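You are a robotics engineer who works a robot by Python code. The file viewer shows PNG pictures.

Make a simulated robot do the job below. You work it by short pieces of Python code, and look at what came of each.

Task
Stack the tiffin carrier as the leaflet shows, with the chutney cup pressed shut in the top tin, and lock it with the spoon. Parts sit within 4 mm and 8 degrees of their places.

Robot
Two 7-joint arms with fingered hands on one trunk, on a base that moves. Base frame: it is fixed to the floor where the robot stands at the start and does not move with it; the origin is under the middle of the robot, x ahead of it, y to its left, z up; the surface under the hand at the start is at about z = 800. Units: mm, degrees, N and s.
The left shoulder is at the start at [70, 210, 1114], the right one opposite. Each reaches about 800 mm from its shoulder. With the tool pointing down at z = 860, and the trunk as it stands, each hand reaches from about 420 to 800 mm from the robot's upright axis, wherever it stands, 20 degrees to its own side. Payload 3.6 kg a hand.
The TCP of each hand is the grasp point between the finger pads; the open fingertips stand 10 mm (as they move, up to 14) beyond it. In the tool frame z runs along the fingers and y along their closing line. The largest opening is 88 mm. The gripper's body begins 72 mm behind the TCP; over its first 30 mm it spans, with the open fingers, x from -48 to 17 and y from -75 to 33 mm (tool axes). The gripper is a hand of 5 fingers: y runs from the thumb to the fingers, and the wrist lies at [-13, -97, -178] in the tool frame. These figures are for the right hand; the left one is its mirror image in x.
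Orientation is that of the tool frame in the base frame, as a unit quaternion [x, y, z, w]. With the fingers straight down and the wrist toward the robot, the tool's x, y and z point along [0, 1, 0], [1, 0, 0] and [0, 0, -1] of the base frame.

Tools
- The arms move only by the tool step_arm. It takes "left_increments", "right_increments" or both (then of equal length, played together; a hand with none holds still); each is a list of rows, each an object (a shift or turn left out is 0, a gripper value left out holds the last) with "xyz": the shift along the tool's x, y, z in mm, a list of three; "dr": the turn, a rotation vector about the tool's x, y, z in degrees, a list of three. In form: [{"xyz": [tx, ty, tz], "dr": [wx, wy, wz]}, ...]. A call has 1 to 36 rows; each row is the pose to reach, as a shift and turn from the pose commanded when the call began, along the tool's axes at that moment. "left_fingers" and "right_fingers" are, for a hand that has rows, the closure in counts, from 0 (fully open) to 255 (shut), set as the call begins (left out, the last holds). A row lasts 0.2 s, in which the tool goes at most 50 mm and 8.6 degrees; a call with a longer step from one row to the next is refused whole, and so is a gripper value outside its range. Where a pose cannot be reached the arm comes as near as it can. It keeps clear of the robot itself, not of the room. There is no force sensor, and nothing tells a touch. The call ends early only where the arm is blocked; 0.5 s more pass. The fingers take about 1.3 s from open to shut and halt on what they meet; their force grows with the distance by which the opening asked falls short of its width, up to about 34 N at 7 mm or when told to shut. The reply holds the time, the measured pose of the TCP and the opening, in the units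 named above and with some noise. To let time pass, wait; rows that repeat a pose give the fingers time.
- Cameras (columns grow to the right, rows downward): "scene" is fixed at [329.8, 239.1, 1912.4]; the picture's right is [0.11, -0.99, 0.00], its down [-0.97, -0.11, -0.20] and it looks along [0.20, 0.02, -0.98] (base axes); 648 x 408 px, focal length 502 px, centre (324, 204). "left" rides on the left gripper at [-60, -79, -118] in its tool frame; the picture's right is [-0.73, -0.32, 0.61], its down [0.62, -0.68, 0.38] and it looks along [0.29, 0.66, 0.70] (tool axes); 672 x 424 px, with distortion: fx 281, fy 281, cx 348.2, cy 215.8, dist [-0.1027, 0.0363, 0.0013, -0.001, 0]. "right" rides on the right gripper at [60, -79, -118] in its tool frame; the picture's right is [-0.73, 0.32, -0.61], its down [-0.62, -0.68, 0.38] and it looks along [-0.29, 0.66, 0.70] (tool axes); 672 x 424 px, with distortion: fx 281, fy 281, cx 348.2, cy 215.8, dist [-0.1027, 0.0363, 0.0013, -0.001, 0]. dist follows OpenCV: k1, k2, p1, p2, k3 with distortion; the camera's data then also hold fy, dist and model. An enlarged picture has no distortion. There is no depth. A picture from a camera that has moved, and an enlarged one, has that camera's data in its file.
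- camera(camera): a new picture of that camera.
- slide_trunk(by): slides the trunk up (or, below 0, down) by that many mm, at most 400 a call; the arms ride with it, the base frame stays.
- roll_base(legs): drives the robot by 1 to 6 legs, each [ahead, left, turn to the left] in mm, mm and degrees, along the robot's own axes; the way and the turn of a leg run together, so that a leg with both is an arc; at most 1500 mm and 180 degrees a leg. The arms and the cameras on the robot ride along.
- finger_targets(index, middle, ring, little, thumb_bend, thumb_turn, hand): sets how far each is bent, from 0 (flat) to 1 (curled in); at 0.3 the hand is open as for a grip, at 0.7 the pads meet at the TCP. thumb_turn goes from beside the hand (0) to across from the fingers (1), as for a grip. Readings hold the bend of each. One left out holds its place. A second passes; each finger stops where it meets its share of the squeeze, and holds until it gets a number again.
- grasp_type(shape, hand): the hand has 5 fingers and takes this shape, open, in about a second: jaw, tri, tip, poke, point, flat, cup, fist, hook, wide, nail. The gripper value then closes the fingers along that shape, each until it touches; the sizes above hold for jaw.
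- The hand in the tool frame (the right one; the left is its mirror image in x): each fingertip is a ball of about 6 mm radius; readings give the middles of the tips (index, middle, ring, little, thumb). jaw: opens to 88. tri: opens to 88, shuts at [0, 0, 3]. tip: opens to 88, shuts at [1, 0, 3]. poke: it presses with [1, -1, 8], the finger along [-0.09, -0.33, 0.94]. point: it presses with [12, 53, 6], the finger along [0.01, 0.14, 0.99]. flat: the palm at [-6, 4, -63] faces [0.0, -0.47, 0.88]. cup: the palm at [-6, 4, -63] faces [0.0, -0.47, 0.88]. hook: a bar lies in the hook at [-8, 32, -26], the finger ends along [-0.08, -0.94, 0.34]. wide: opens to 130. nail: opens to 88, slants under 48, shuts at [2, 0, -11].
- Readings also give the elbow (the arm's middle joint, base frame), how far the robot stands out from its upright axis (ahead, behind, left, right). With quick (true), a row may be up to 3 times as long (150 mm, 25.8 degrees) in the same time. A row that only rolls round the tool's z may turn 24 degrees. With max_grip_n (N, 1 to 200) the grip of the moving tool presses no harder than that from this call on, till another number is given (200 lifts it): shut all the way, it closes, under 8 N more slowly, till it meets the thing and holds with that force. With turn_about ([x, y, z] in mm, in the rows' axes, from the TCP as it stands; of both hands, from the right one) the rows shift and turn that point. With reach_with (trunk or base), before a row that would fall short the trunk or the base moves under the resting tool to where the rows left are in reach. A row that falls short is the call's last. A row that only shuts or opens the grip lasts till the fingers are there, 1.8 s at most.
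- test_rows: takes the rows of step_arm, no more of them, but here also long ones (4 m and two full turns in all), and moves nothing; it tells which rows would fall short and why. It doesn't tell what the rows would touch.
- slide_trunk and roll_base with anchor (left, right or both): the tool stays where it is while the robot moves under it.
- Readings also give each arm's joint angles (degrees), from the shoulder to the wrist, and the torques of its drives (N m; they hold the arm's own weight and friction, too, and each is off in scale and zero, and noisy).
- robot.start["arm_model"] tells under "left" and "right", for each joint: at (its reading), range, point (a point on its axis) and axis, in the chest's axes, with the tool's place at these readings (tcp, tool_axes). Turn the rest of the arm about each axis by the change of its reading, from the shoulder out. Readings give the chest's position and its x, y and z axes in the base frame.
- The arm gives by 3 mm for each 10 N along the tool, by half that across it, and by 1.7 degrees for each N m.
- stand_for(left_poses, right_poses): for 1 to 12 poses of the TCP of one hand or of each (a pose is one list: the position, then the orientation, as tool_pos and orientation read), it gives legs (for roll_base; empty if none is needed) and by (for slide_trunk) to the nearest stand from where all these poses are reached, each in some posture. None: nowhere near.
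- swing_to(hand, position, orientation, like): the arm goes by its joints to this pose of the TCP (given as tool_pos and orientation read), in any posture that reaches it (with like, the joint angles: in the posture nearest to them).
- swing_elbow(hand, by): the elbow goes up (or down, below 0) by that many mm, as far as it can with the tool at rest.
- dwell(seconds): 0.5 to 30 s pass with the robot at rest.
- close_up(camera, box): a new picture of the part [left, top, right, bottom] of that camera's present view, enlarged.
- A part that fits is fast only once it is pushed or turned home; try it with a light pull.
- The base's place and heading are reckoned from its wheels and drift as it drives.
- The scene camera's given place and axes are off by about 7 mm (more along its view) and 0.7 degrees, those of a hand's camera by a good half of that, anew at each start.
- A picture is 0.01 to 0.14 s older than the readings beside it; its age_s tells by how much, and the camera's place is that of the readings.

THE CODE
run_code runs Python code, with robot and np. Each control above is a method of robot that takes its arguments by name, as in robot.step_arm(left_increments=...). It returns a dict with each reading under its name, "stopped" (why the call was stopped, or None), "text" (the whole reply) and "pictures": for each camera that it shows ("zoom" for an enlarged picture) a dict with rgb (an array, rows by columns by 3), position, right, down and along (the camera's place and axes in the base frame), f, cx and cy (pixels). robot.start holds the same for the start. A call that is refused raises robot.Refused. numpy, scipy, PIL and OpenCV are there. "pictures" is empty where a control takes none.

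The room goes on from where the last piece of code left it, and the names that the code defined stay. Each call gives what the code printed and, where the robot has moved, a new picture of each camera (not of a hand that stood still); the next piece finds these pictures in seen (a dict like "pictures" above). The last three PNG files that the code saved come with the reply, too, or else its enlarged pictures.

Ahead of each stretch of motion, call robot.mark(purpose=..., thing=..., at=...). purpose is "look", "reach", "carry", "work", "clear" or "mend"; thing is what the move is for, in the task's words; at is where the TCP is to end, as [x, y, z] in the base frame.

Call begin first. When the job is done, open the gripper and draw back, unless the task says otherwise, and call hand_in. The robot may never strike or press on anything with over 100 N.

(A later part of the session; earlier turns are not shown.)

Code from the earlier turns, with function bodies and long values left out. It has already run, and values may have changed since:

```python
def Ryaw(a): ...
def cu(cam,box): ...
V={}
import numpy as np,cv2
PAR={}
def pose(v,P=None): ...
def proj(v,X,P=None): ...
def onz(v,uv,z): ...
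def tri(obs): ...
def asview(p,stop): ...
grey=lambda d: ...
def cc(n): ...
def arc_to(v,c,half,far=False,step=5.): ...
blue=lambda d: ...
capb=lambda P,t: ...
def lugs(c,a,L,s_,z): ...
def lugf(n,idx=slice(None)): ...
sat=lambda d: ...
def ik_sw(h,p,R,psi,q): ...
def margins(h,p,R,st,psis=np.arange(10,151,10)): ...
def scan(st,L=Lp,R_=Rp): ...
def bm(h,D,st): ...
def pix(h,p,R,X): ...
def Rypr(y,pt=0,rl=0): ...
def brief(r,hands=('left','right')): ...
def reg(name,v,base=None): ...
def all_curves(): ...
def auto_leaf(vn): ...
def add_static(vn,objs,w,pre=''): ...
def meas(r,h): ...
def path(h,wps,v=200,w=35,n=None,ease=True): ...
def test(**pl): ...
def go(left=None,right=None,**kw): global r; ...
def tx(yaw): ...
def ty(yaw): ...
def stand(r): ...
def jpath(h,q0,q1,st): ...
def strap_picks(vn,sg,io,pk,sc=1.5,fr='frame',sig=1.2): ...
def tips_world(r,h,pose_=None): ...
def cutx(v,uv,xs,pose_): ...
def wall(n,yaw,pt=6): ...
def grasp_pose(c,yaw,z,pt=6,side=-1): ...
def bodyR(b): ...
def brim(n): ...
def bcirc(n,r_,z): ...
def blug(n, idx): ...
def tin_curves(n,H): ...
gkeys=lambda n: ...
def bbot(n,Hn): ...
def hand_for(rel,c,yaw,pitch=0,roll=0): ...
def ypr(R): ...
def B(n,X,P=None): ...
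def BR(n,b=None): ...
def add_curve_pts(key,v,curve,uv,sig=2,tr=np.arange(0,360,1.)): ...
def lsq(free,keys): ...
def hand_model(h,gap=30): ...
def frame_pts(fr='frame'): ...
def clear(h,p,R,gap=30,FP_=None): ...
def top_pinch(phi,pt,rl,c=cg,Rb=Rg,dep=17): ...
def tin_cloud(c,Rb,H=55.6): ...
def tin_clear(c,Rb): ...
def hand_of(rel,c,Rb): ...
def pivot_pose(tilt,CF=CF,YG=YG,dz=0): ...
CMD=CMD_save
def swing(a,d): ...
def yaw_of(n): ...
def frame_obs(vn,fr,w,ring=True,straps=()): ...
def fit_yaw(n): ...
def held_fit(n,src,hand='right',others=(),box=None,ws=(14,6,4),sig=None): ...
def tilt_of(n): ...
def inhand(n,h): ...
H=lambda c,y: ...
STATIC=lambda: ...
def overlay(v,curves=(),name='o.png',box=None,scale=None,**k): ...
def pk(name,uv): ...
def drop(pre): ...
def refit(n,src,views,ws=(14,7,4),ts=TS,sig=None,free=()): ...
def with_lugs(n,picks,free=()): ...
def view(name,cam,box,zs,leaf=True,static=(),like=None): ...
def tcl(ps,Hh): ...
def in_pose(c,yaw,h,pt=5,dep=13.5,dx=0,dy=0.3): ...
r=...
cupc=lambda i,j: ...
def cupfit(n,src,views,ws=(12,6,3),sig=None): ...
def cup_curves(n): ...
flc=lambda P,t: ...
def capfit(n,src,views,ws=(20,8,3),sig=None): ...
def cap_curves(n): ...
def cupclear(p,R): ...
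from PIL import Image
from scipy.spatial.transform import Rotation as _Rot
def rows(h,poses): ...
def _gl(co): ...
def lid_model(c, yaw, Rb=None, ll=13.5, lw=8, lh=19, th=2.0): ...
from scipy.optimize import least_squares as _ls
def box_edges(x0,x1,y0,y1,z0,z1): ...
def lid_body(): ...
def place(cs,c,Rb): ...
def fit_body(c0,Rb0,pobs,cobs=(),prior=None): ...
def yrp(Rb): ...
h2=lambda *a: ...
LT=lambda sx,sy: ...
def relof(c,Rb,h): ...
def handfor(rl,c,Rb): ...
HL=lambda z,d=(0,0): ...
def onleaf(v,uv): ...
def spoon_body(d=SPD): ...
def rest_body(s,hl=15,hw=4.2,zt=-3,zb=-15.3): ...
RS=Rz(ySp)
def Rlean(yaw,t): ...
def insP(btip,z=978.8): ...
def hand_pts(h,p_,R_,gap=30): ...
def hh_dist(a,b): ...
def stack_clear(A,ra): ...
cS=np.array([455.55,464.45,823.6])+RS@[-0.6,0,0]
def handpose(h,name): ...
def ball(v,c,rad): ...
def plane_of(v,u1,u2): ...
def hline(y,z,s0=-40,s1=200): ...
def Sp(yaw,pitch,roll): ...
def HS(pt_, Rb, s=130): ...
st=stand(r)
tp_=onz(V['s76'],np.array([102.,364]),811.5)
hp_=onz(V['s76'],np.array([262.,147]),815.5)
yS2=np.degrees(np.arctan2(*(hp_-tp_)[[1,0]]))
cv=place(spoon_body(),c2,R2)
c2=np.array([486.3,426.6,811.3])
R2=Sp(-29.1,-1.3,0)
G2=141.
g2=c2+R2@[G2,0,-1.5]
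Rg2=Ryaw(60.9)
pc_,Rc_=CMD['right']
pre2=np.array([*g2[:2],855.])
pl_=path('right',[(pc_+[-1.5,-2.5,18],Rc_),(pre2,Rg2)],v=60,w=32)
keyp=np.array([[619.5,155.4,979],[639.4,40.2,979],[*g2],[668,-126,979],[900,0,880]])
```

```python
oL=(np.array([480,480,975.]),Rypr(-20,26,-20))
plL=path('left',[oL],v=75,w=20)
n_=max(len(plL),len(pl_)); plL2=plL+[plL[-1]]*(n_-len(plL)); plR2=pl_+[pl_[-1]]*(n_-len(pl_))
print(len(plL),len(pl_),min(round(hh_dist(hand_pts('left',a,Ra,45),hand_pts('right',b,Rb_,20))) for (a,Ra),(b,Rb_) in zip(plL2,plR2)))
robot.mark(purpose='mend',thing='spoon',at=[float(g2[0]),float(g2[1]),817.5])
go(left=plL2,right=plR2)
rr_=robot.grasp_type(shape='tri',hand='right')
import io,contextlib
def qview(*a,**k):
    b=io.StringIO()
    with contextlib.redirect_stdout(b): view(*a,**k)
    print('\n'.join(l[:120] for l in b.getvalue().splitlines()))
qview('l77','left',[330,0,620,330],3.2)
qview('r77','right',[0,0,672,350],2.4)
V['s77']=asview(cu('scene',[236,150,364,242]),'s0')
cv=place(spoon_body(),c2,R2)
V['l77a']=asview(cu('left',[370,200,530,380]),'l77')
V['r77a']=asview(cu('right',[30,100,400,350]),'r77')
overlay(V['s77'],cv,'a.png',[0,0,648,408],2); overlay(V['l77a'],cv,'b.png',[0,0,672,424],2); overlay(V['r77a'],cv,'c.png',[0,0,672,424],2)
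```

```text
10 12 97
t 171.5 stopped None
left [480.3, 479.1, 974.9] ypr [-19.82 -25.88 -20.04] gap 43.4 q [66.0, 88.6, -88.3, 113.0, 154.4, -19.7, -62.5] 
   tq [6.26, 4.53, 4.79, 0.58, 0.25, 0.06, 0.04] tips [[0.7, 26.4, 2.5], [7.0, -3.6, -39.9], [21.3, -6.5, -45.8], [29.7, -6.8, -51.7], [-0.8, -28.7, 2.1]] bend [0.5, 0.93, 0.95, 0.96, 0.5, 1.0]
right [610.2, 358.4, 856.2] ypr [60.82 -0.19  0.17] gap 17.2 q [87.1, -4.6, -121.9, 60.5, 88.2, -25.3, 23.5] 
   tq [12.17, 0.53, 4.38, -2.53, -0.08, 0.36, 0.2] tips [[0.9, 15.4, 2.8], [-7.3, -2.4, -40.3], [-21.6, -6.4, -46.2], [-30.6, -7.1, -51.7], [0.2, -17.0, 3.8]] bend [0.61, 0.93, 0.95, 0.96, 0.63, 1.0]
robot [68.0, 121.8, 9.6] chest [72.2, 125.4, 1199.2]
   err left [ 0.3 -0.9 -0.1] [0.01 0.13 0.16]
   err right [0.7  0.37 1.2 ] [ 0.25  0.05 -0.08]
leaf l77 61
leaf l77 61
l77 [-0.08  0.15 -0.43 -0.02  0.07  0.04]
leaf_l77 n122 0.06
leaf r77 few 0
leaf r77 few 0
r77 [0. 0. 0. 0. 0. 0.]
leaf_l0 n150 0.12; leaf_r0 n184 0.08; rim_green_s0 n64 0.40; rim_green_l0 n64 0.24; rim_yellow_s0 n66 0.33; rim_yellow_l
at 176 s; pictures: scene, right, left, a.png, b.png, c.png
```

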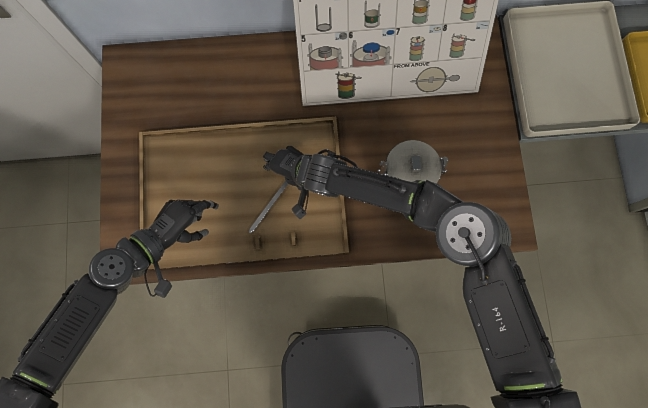

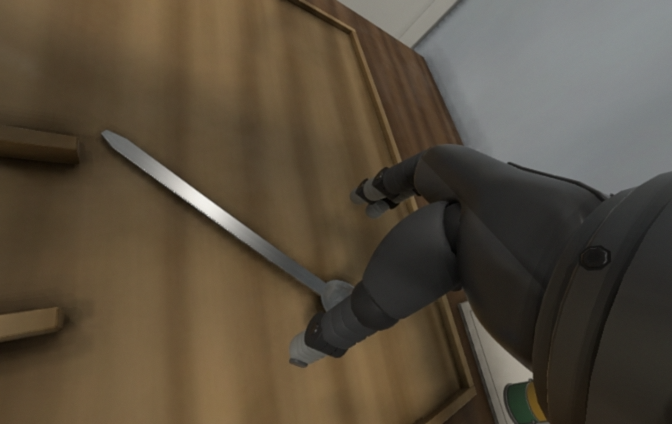

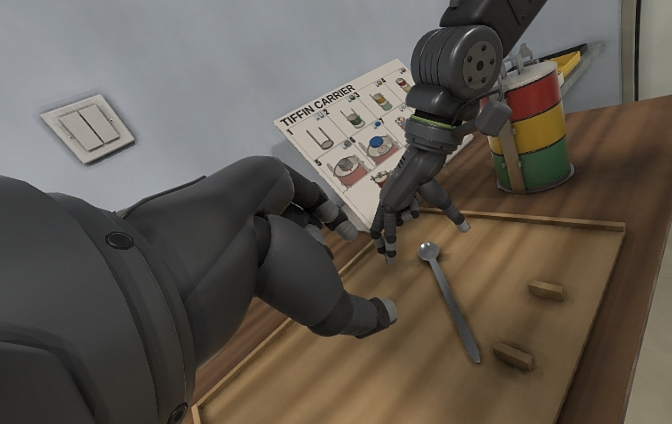

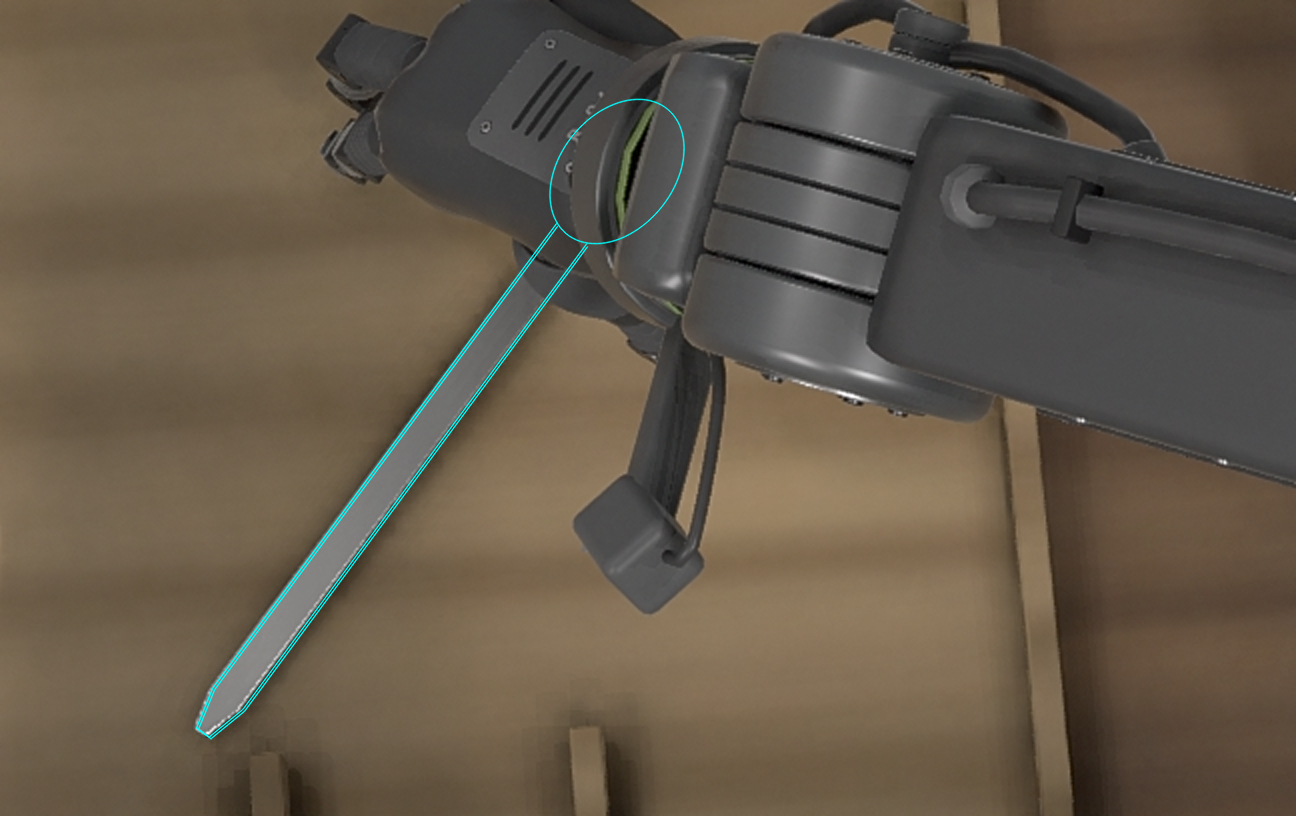

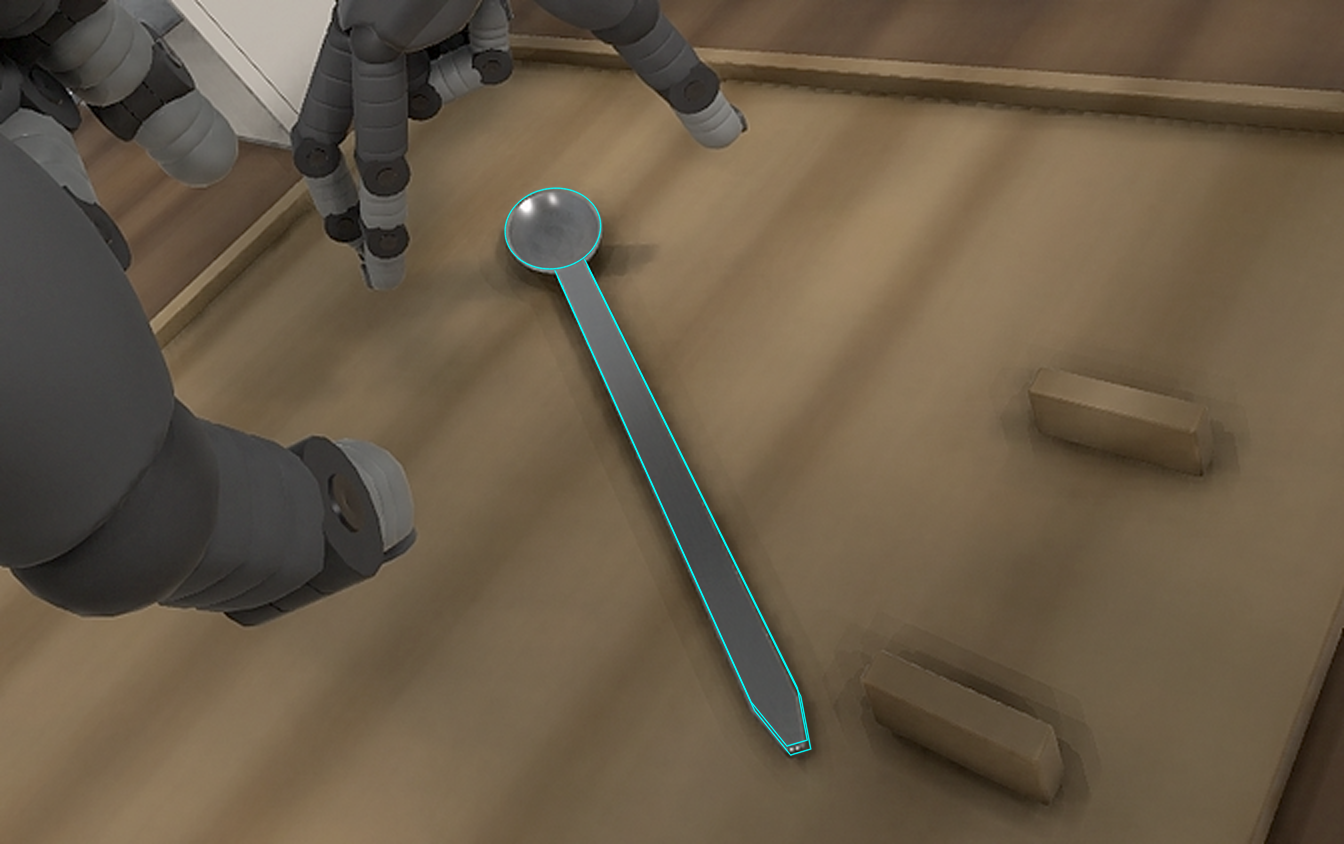

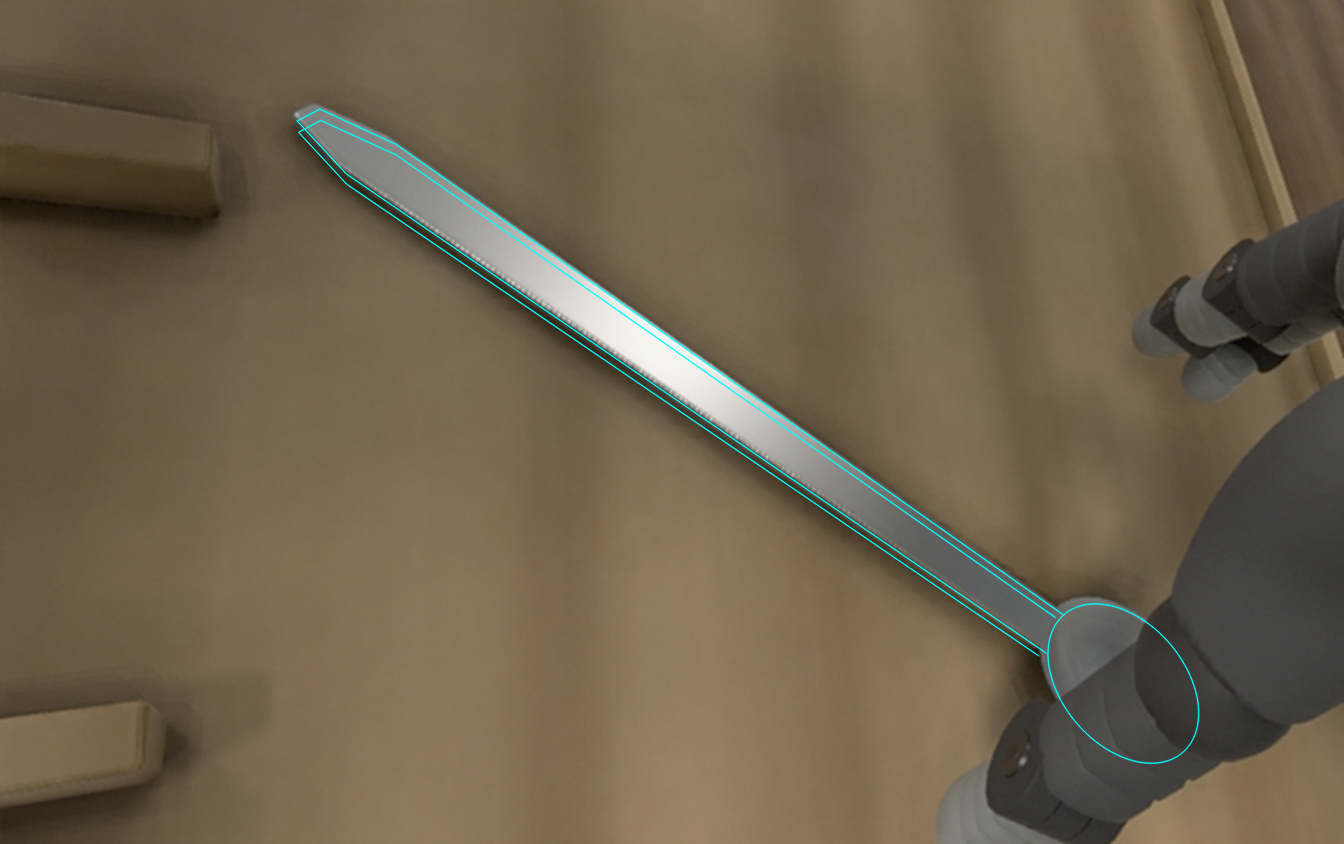

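```python
print(rr_['right_elbow'],rr_['right_fingertips'])
c2=np.array([486.3,426.7,811.3]); R2=Sp(-29.1,-1.3,0); g2=c2+R2@[G2,0,-1.5]
Rg2=Ryaw(60.9)@_Rot.from_euler('y',1.3,degrees=True).as_matrix().T
print(Rg2[:,0],-R2[:,0])
gT=np.array([*g2[:2],818.3])+[-0.4,0,0]
go(right=path('right',[(gT,Rg2)],v=24),right_fingers=188)
print(r['right_elbow'])
qview('r78','right',[0,60,420,350],3)
V['l78a']=asview(cu('left',[385,225,485,300]),'l77')
V['r78a']=asview(cu('right',[260,190,420,330]),'r78')
cv=place(spoon_body(),c2,R2)
overlay(V['l78a'],cv,'a.png',[0,0,672,424],2); overlay(V['r78a'],cv,'b.png',[0,0,672,424],2)
overlay(V['r78'],cv,'c.png',[0,0,V['r78']['rgb'].shape[1],V['r78']['rgb'].shape[0]],1)
```

```text
[464.9, 26.1, 1170.2] [[7.4, 48.1, 2.9], [-7.9, 45.0, 3.5], [-21.6, -6.4, -46.2], [-30.6, -7.1, -51.7], [0.0, -49.2, 1.8]]
[-0.87  0.49 -0.02] [-0.87  0.49 -0.02]
t 181.3 stopped None
right [610.1, 358.4, 818.8] ypr [60.68 -0.32 -1.22] gap 23.6 q [72.9, -2.9, -104.8, 55.1, 69.5, -33.0, 19.2] 
   tq [12.4, -1.91, 4.04, -0.14, -0.31, 0.36, 0.23] tips [[6.8, 18.5, 4.3], [-8.4, 18.3, 2.7], [-21.6, -6.4, -46.2], [-30.6, -7.1, -51.7], [-0.8, -18.2, 2.6]] bend [0.59, 0.59, 0.95, 0.96, 0.59, 1.0]
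robot [68.0, 121.8, 9.6] chest [71.9, 125.2, 1203.2]
   err right [1.   0.27 0.5 ] [ 0.32 -0.09 -0.22]
[451.9, 18.2, 1104.7]
leaf r78 few 0
leaf r78 few 0
r78 [0. 0. 0. 0. 0. 0.]
leaf_l0 n150 0.12; leaf_r0 n184 0.08; rim_green_s0 n64 0.40; rim_green_l0 n64 0.24; rim_yellow_s0 n66 0.33; rim_yellow_l
at 181 s; pictures: scene, right, a.png, b.png, c.png
```

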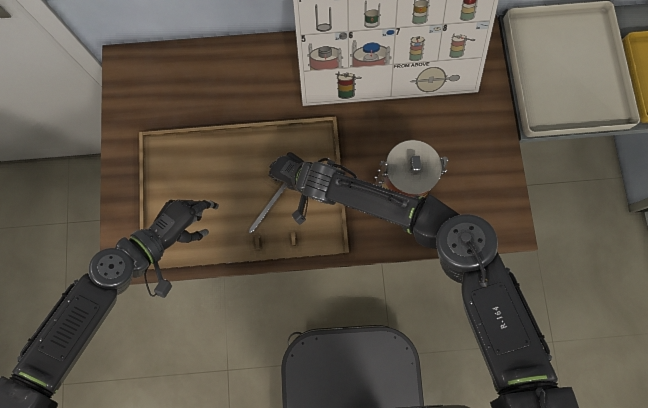

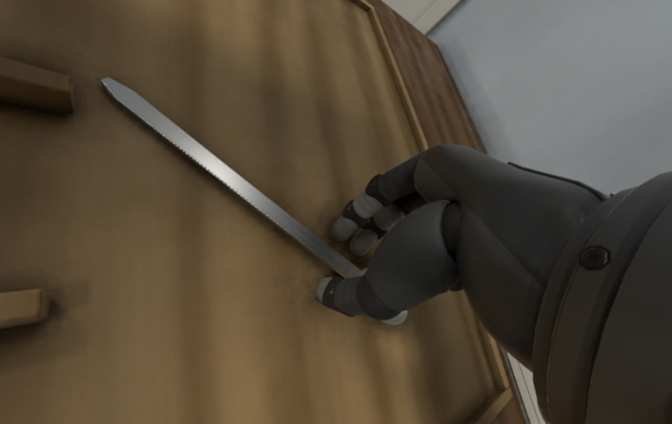

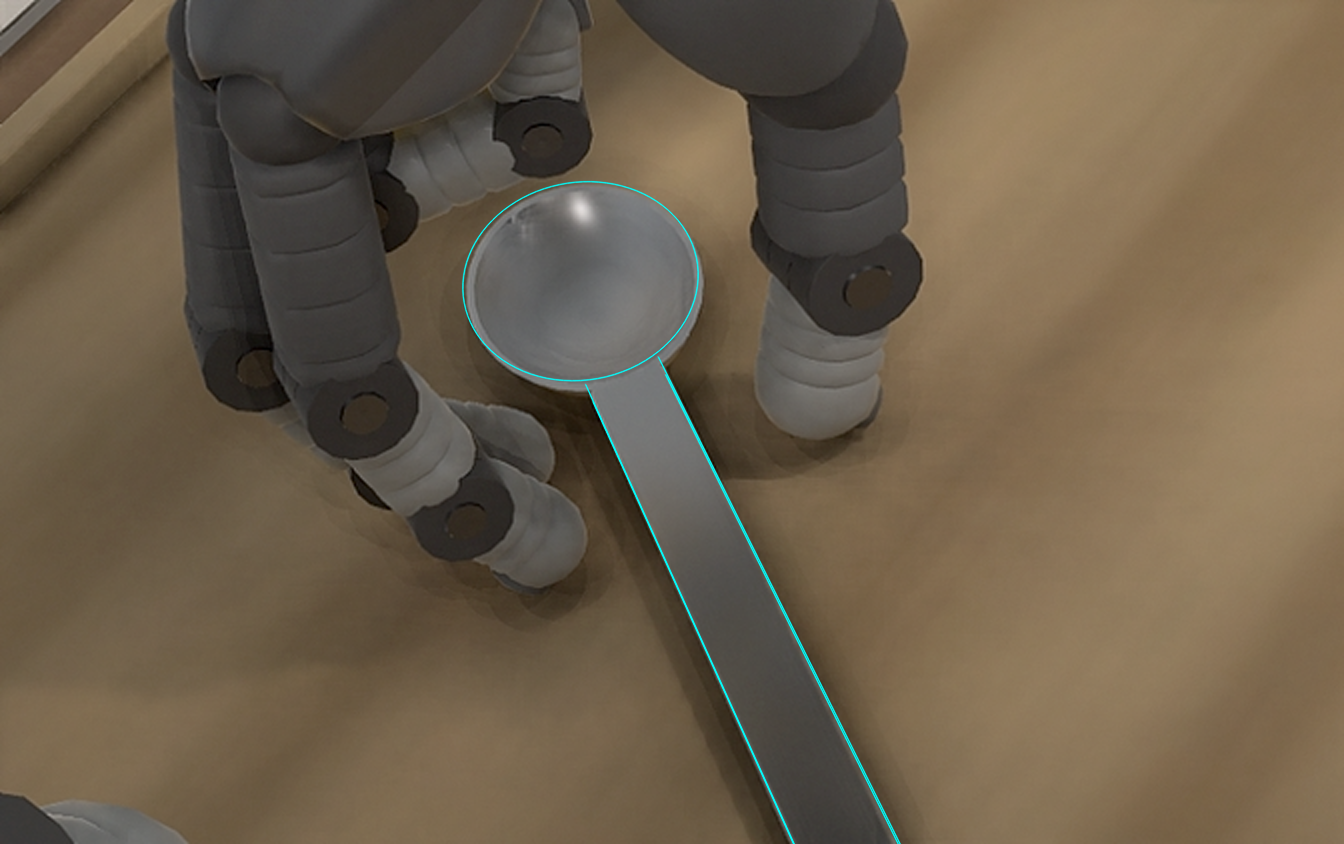

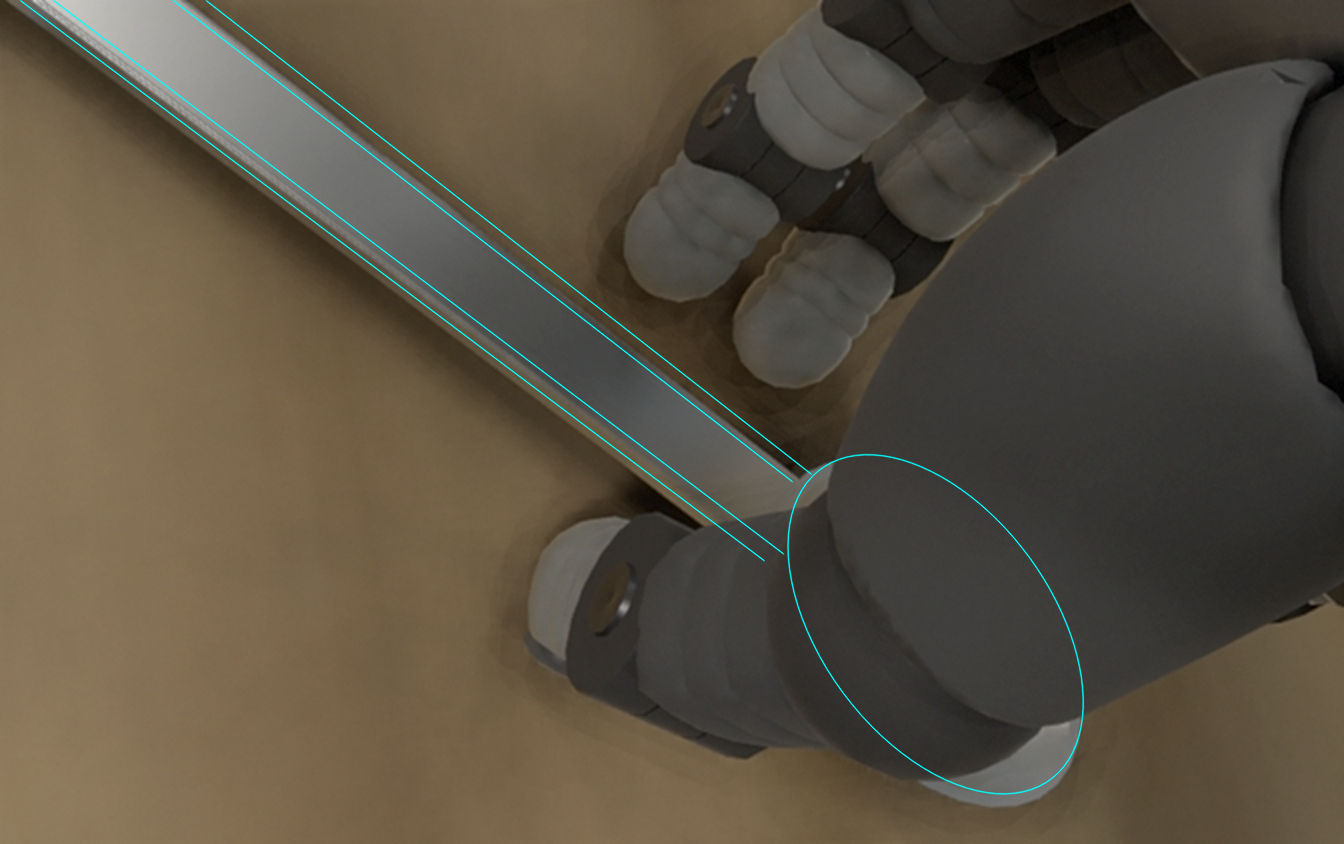

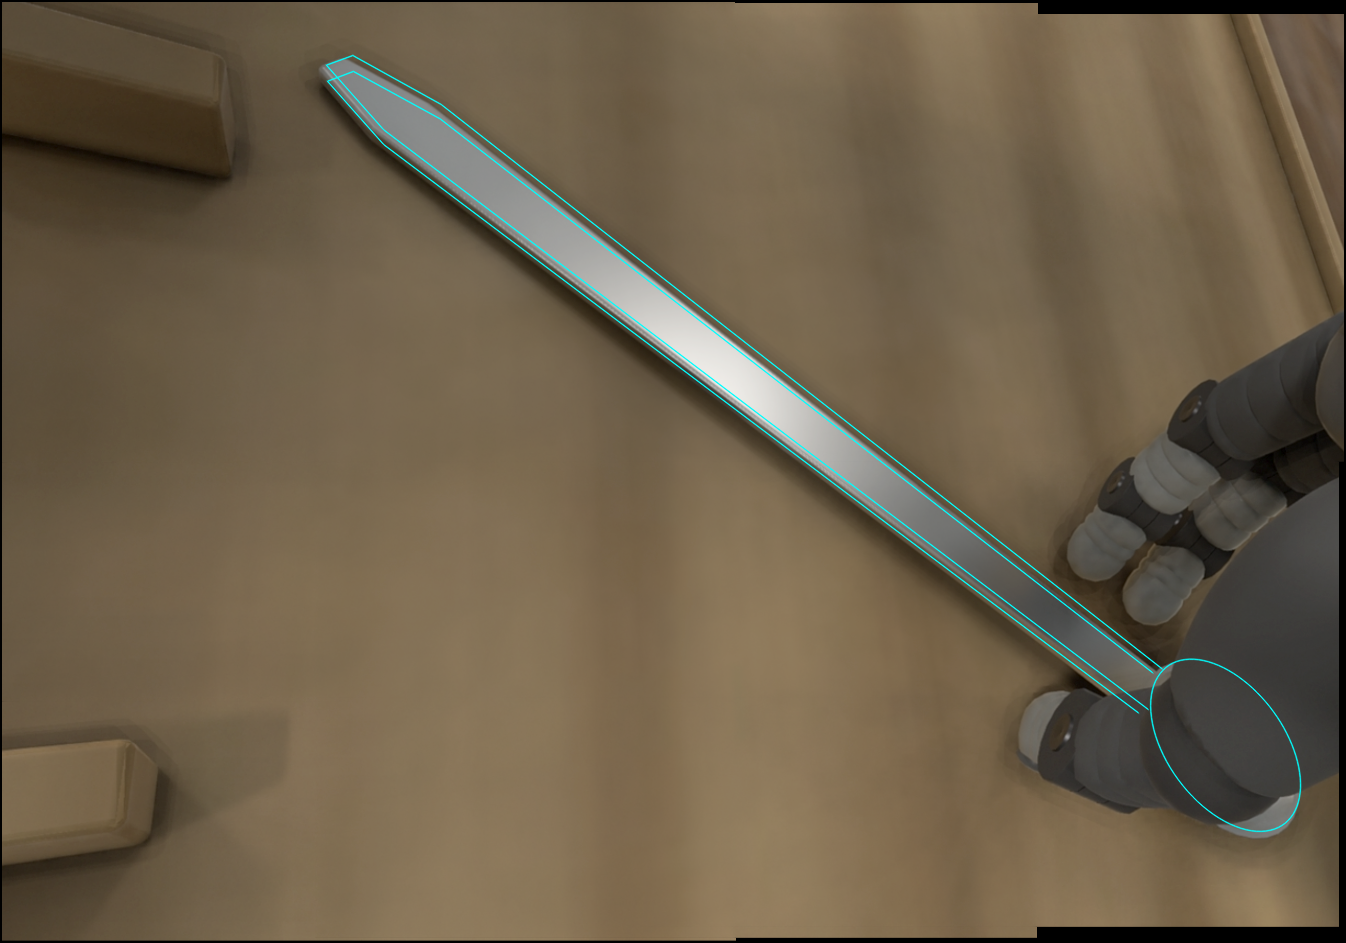

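```python
rests=place(rest_body(60.1)+rest_body(139.9),cS,RS)
V['r78b']=asview(cu('right',[0,40,150,130]),'r78'); V['r78c']=asview(cu('right',[0,265,120,345]),'r78')
overlay(V['r78b'],cv+rests,'a.png',[0,0,672,424],2); overlay(V['r78c'],cv+rests,'b.png',[0,0,672,424],2)
V['l78b']=asview(cu('left',[440,270,580,380]),'l77'); overlay(V['l78b'],cv+rests,'c.png',[0,0,672,424],2)
```

```text
at 181 s; pictures: a.png, b.png, c.png
```

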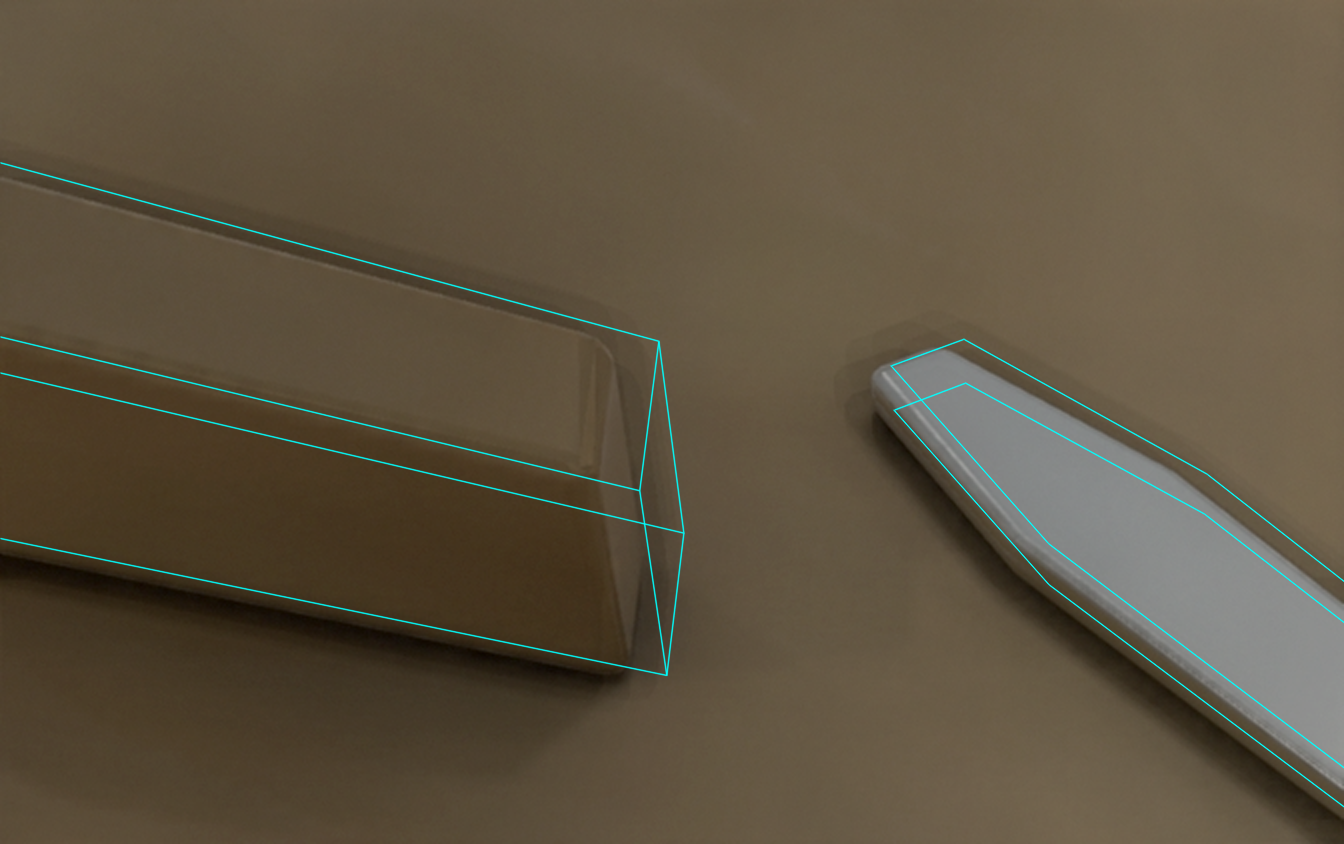

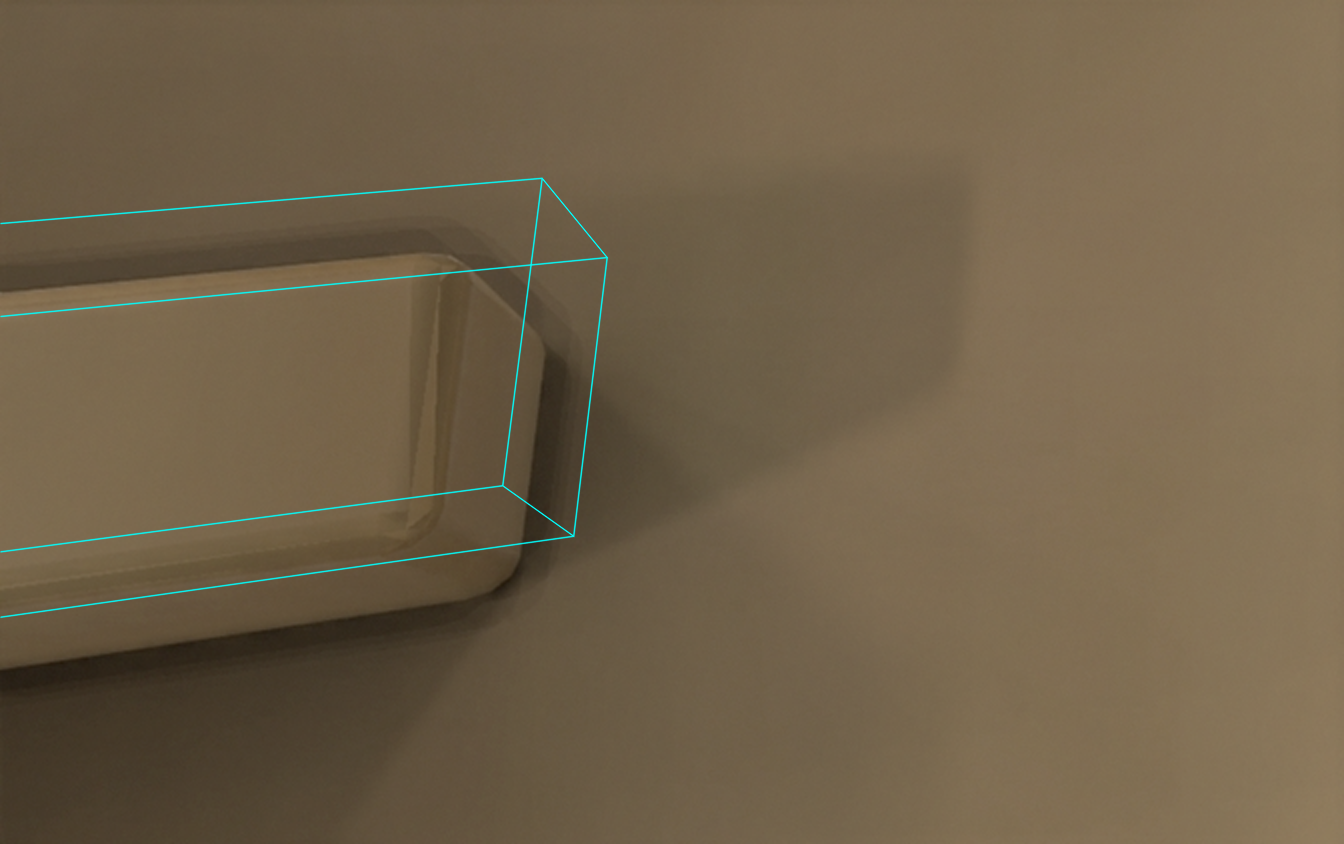

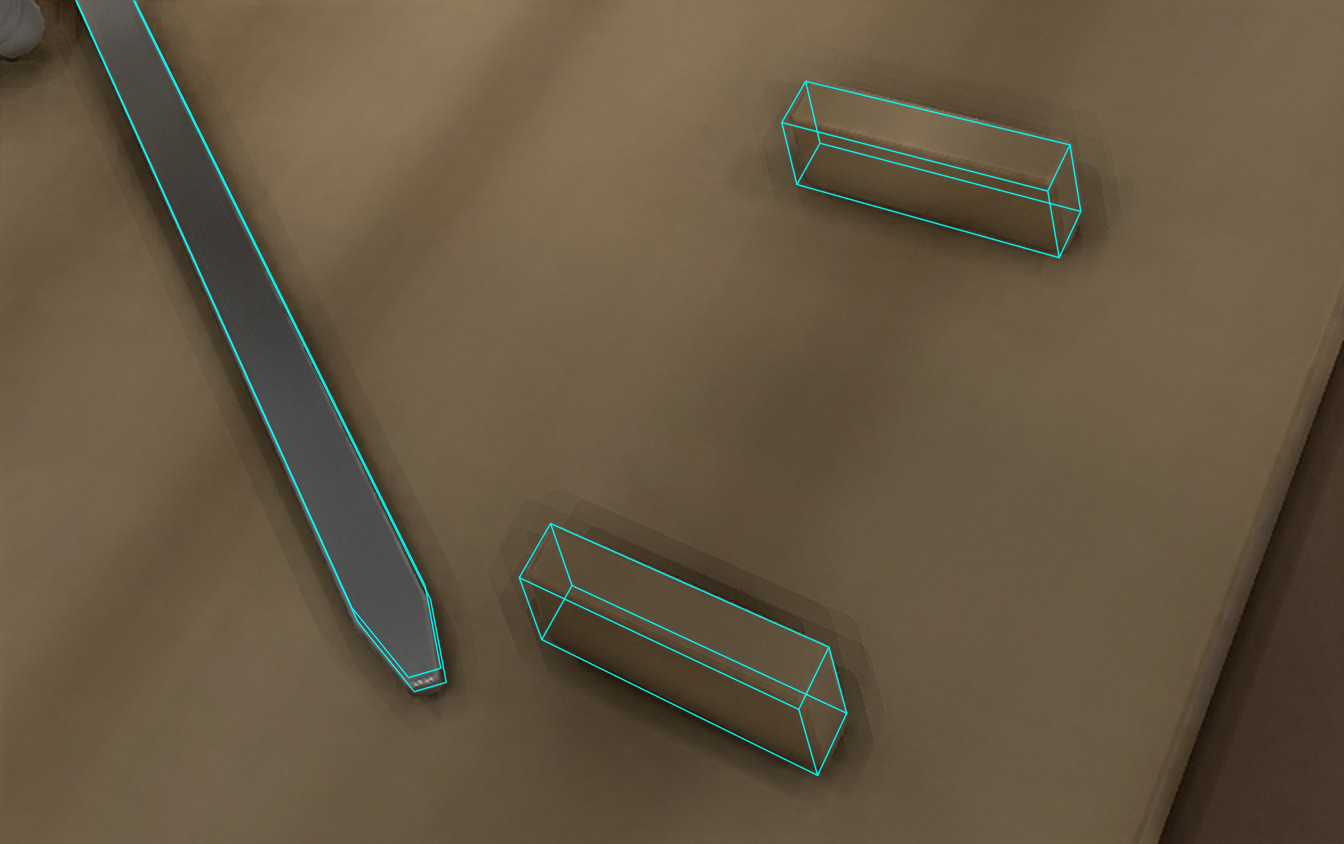

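```python
def line_res(v,Cw,uvs):
    U=proj(v,Cw); k=np.linalg.norm(Cw.mean(0)-v['position'])/v['f']; o=[]
    A,Bq=U[:-1],U[1:]; D=Bq-A
    for uv in np.asarray(uvs,float):
        t=np.clip(((uv-A)*D).sum(1)/(D*D).sum(1),0,1); d=np.linalg.norm(A+t[:,None]*D-uv,axis=1); i=d.argmin()
        n=np.array([-D[i,1],D[i,0]])/np.linalg.norm(D[i]); o.append(k*((uv-A[i])@n))
    return o
RW=lambda pts: cS+np.array(pts,float)@RS.T
fixed=[('r78b',RW([[56.1,-15,-3.2],[56.1,15,-3.2]]),h2((0,178),(300,262),(560,328))),('r78b',RW([[64.1,-15,-15.2],[64.1,15,-15.2]]),h2((0,553),(300,615),(590,675))),
       ('r78b',RW([[56,14.9,-15.2],[64,14.9,-15.2]]),h2((645,540),(638,640))),('r78c',RW([[135.9,-15,-3.2],[135.9,15,-3.2]]),h2((0,293),(400,255))),
       ('r78c',RW([[143.9,-15,-15.2],[143.9,15,-15.2]]),h2((0,668),(450,601))),('r78c',RW([[136,14.9,-15.2],[144,14.9,-15.2]]),h2((543,370),(522,545)))]
BOWL=spoon_body()[2]
sob=[('r78a',hline(4.65,-0.1,90,170),h2((175,0),(500,252),(795,475))),('r78a',hline(-4.65,-2.9,90,170),h2((0,3),(350,265),(700,527))),
     ('r78b',hline(4.65,-0.1,0,40),h2((1200,487),(1344,597))),('r78b',hline(-4.65,-2.9,0,40),h2((1050,598),(1344,832))),('r78b',np.array([[0,-3,-.1],[0,3,-.1]]),h2((895,364),(925,353))),
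     ('l78a',hline(4.75,-0.5,90,170),h2((590,392),(793,843))),('l78a',hline(-4.75,-0.5,90,170),h2((664,360),(899,843))),
     ('l78a',BOWL,h2((464,290),(585,183),(703,285),(520,372),(682,345),(490,222),(680,215))),('r78a',BOWL,h2((1000,806),(1075,745),(815,470))),
     ('l78b',hline(4.75,-0.5,0,110),h2((77,0),(350,607))),('l78b',hline(-4.75,-0.5,0,110),h2((135,0),(428,592))),('l78b',np.array([[0,-3,-2.9],[0,3,-2.9]]),h2((418,691),(442,684)))]
def resj(x):
    PAR['n_r78']=x[6:12].copy()
    c=c2+x[:3]; Rb=_Rot.from_rotvec(np.radians(x[3:6])).as_matrix()@R2; o=[]
    for v,C,u in fixed: o+=line_res(V[v],C,u)
    for v,C,u in sob: o+=line_res(V[v],c+C@Rb.T,u)
    o+=list(x[6:9]/1.5*0.25)+list(x[9:12]/0.25*0.25)+[(c[2]-811.2)/0.3*0.25, (Rb[2,1])/0.04*0.25]
    return np.array(o)
s_=_ls(resj,np.zeros(12)+1e-3,loss='soft_l1',f_scale=0.3,diff_step=None); x=s_.x; resj(x)
print(np.round(s_.fun,2)); c3_=c2+x[:3]; R3_=_Rot.from_rotvec(np.radians(x[3:6])).as_matrix()@R2
print(c3_,yrp(R3_),PAR['n_r78'],c3_+R3_@[G2,0,0])
for nm,a_,b_ in (('index',(681,246),(540,537)),('middle',(792,331),(508,452)),('thumb',(590,592),(816,378))):
    X_,e_=tri([(V['r78a'],h2(*a_)),(V['l78a'],h2(*b_))]); print(nm,X_,e_,R3_.T@(X_-c3_))
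print(pose(V['r78'],PAR))
```

```text
[-0.44 -0.2  -0.43  0.19  0.25  0.32  0.08 -0.27  0.18  0.17  0.08  0.11  0.32  0.31  0.41  0.22 -0.39  0.11 -0.02 -0.15 -0.37 -0.53 -0.55  0.14  0.23  0.26
 -0.06 -0.03  0.33  0.05  0.14  0.14  0.25  0.4   1.06  0.37  0.62 -0.48 -0.11  1.28  0.07  0.1   0.07  0.35 -0.03  0.03 -0.05  0.28 -0.15  0.02 -0.26 -0.17
 -0.15  0.13]
[486.34 426.91 811.01] [-29.27  -1.22   1.2 ] [-0.29  1.67 -0.89  0.02 -0.26 -0.17] [609.31 358.   814.02]
index [611.63 376.46 815.34] [0.29, 0.29] [134.03  17.27   1.11]
middle [624.24 369.03 816.93] [0.15, 0.15] [148.69  16.98   2.39]
thumb [598.07 341.42 817.97] [0.58, 0.58] [139.38 -19.87   4.41]
(array([515.11, 314.38, 935.42]), array([[ 0.78,  0.21,  0.59],
       [-0.07, -0.9 ,  0.42],
       [ 0.62, -0.37, -0.69]]))
at 181 s; pictures: none, as the robot has not moved
```

```python
c2,R2=c3_,Sp(-29.27,-1.22,0)
pc_,Rc_=CMD['right']
go(right=path('right',[(pc_+0.8*Rc_[:,1]+[0,0,-2.8],Rc_)],v=10))
cv=place(spoon_body(),c2,R2)
V['l79a']=asview(cu('left',[385,225,485,300]),'l77')
overlay(V['l79a'],cv,'a.png',[0,0,672,424],2)
z_=cu('right',[260,190,420,330]); Image.fromarray(z_['rgb']).resize((1344,848),Image.LANCZOS).save('b.png')
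```

```text
t 182.1 stopped None
right [609.4, 358.4, 818.3] ypr [60.68 -0.21 -1.25] gap 23.5 q [70.9, -2.7, -101.0, 54.5, 67.1, -34.9, 17.3] 
   tq [10.83, -2.7, 3.54, -1.05, -0.24, 0.17, 0.1] tips [[6.8, 18.5, 4.3], [-8.4, 18.3, 2.7], [-21.6, -6.4, -46.2], [-30.6, -7.1, -51.7], [-0.8, -18.2, 2.6]] bend [0.59, 0.59, 0.95, 0.96, 0.59, 1.0]
robot [68.0, 121.8, 9.6] chest [72.0, 123.8, 1201.8]
   err right [-0.09 -0.43  2.8 ] [ 0.21 -0.06 -0.22]
at 182 s; pictures: scene, a.png, b.png
```

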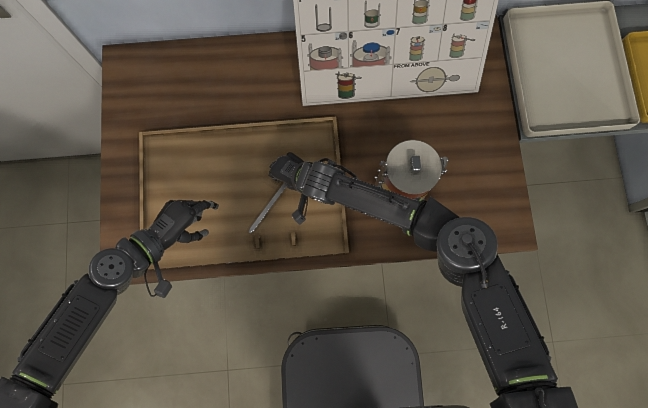

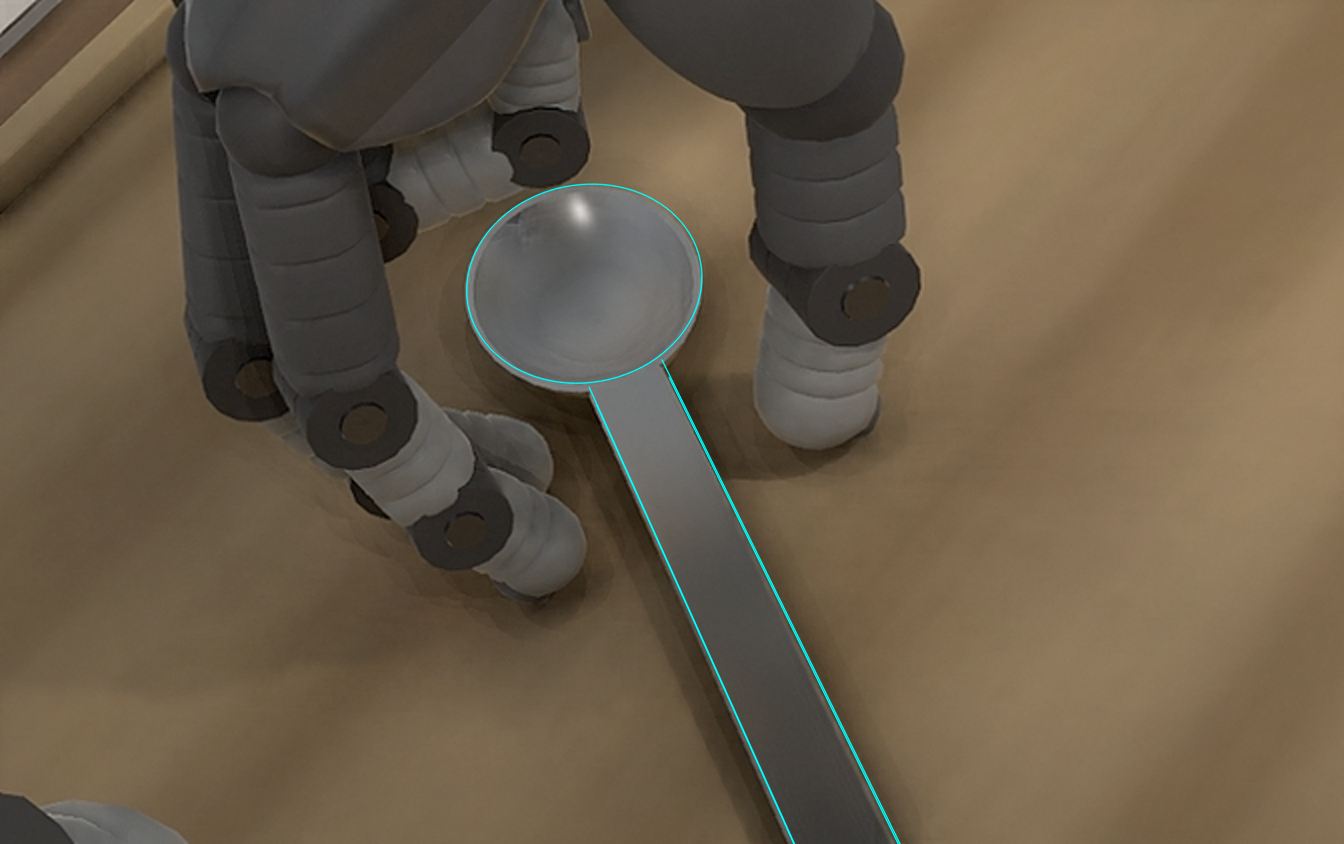

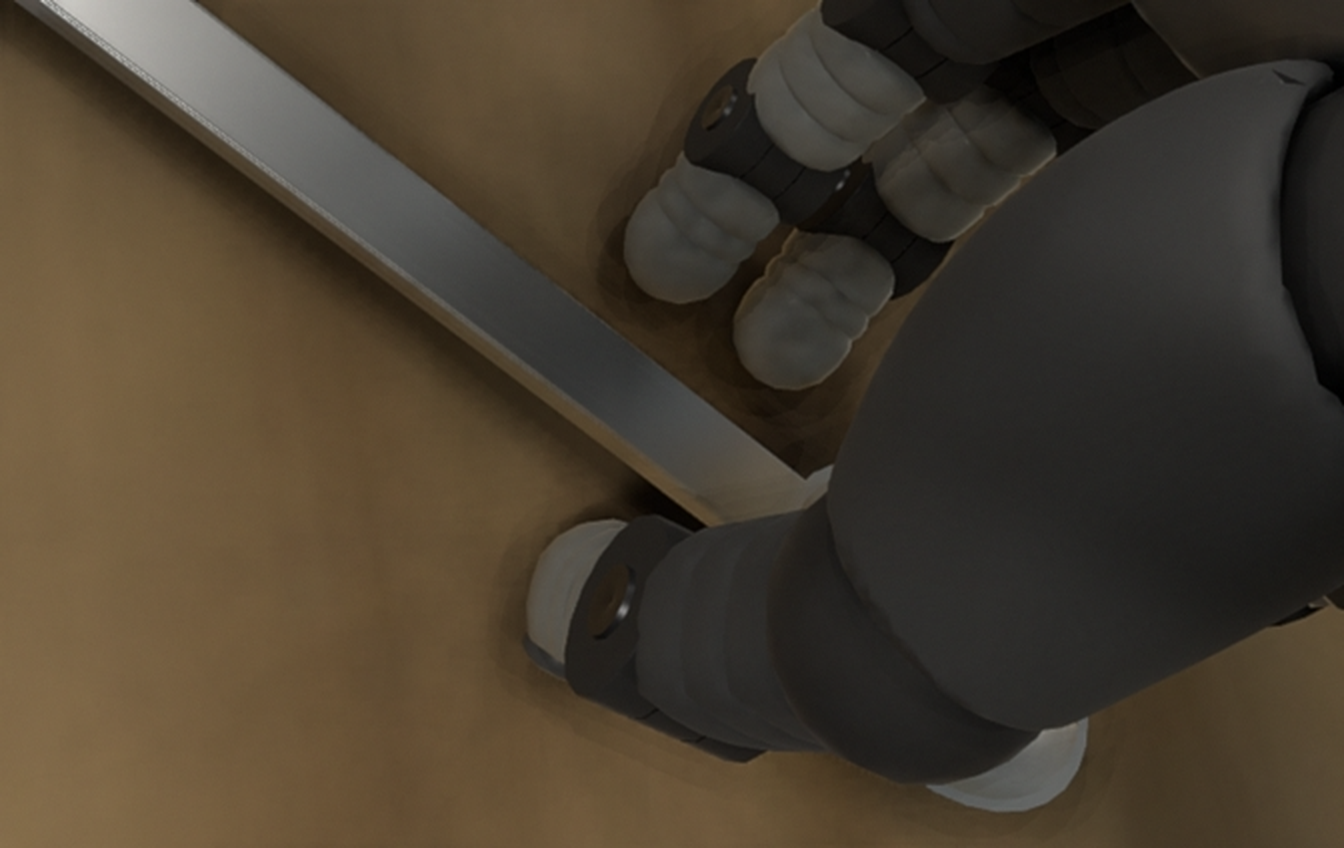

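```python
go(right=[CMD['right']]*5,right_fingers=255,max_grip_n=6)
V['l80a']=asview(cu('left',[385,225,485,300]),'l77')
overlay(V['l80a'],cv,'a.png',[0,0,672,424],2)
z_=cu('right',[260,190,420,330]); Image.fromarray(z_['rgb']).resize((1344,848),Image.LANCZOS).save('b.png')
```

```text
t 183.8 stopped None
right [609.8, 357.3, 819.7] ypr [60.57 -0.21 -1.25] gap 0.0 q [70.9, -2.8, -100.9, 54.5, 67.2, -35.0, 17.3] 
   tq [10.42, -1.68, 3.03, -0.47, -0.21, 0.43, 0.16] tips [[8.7, 6.3, 4.1], [-7.1, 5.4, 2.9], [-21.3, -5.7, -48.9], [-30.6, -7.0, -55.5], [0.4, -11.9, 4.1]] bend [0.68, 0.7, 0.97, 0.98, 0.7, 1.0]
robot [68.0, 121.8, 9.6] chest [71.7, 123.5, 1201.8]
   err right [ 0.31 -1.53  4.2 ] [ 0.21 -0.06 -0.33]
at 184 s; pictures: scene, right, a.png, b.png
```

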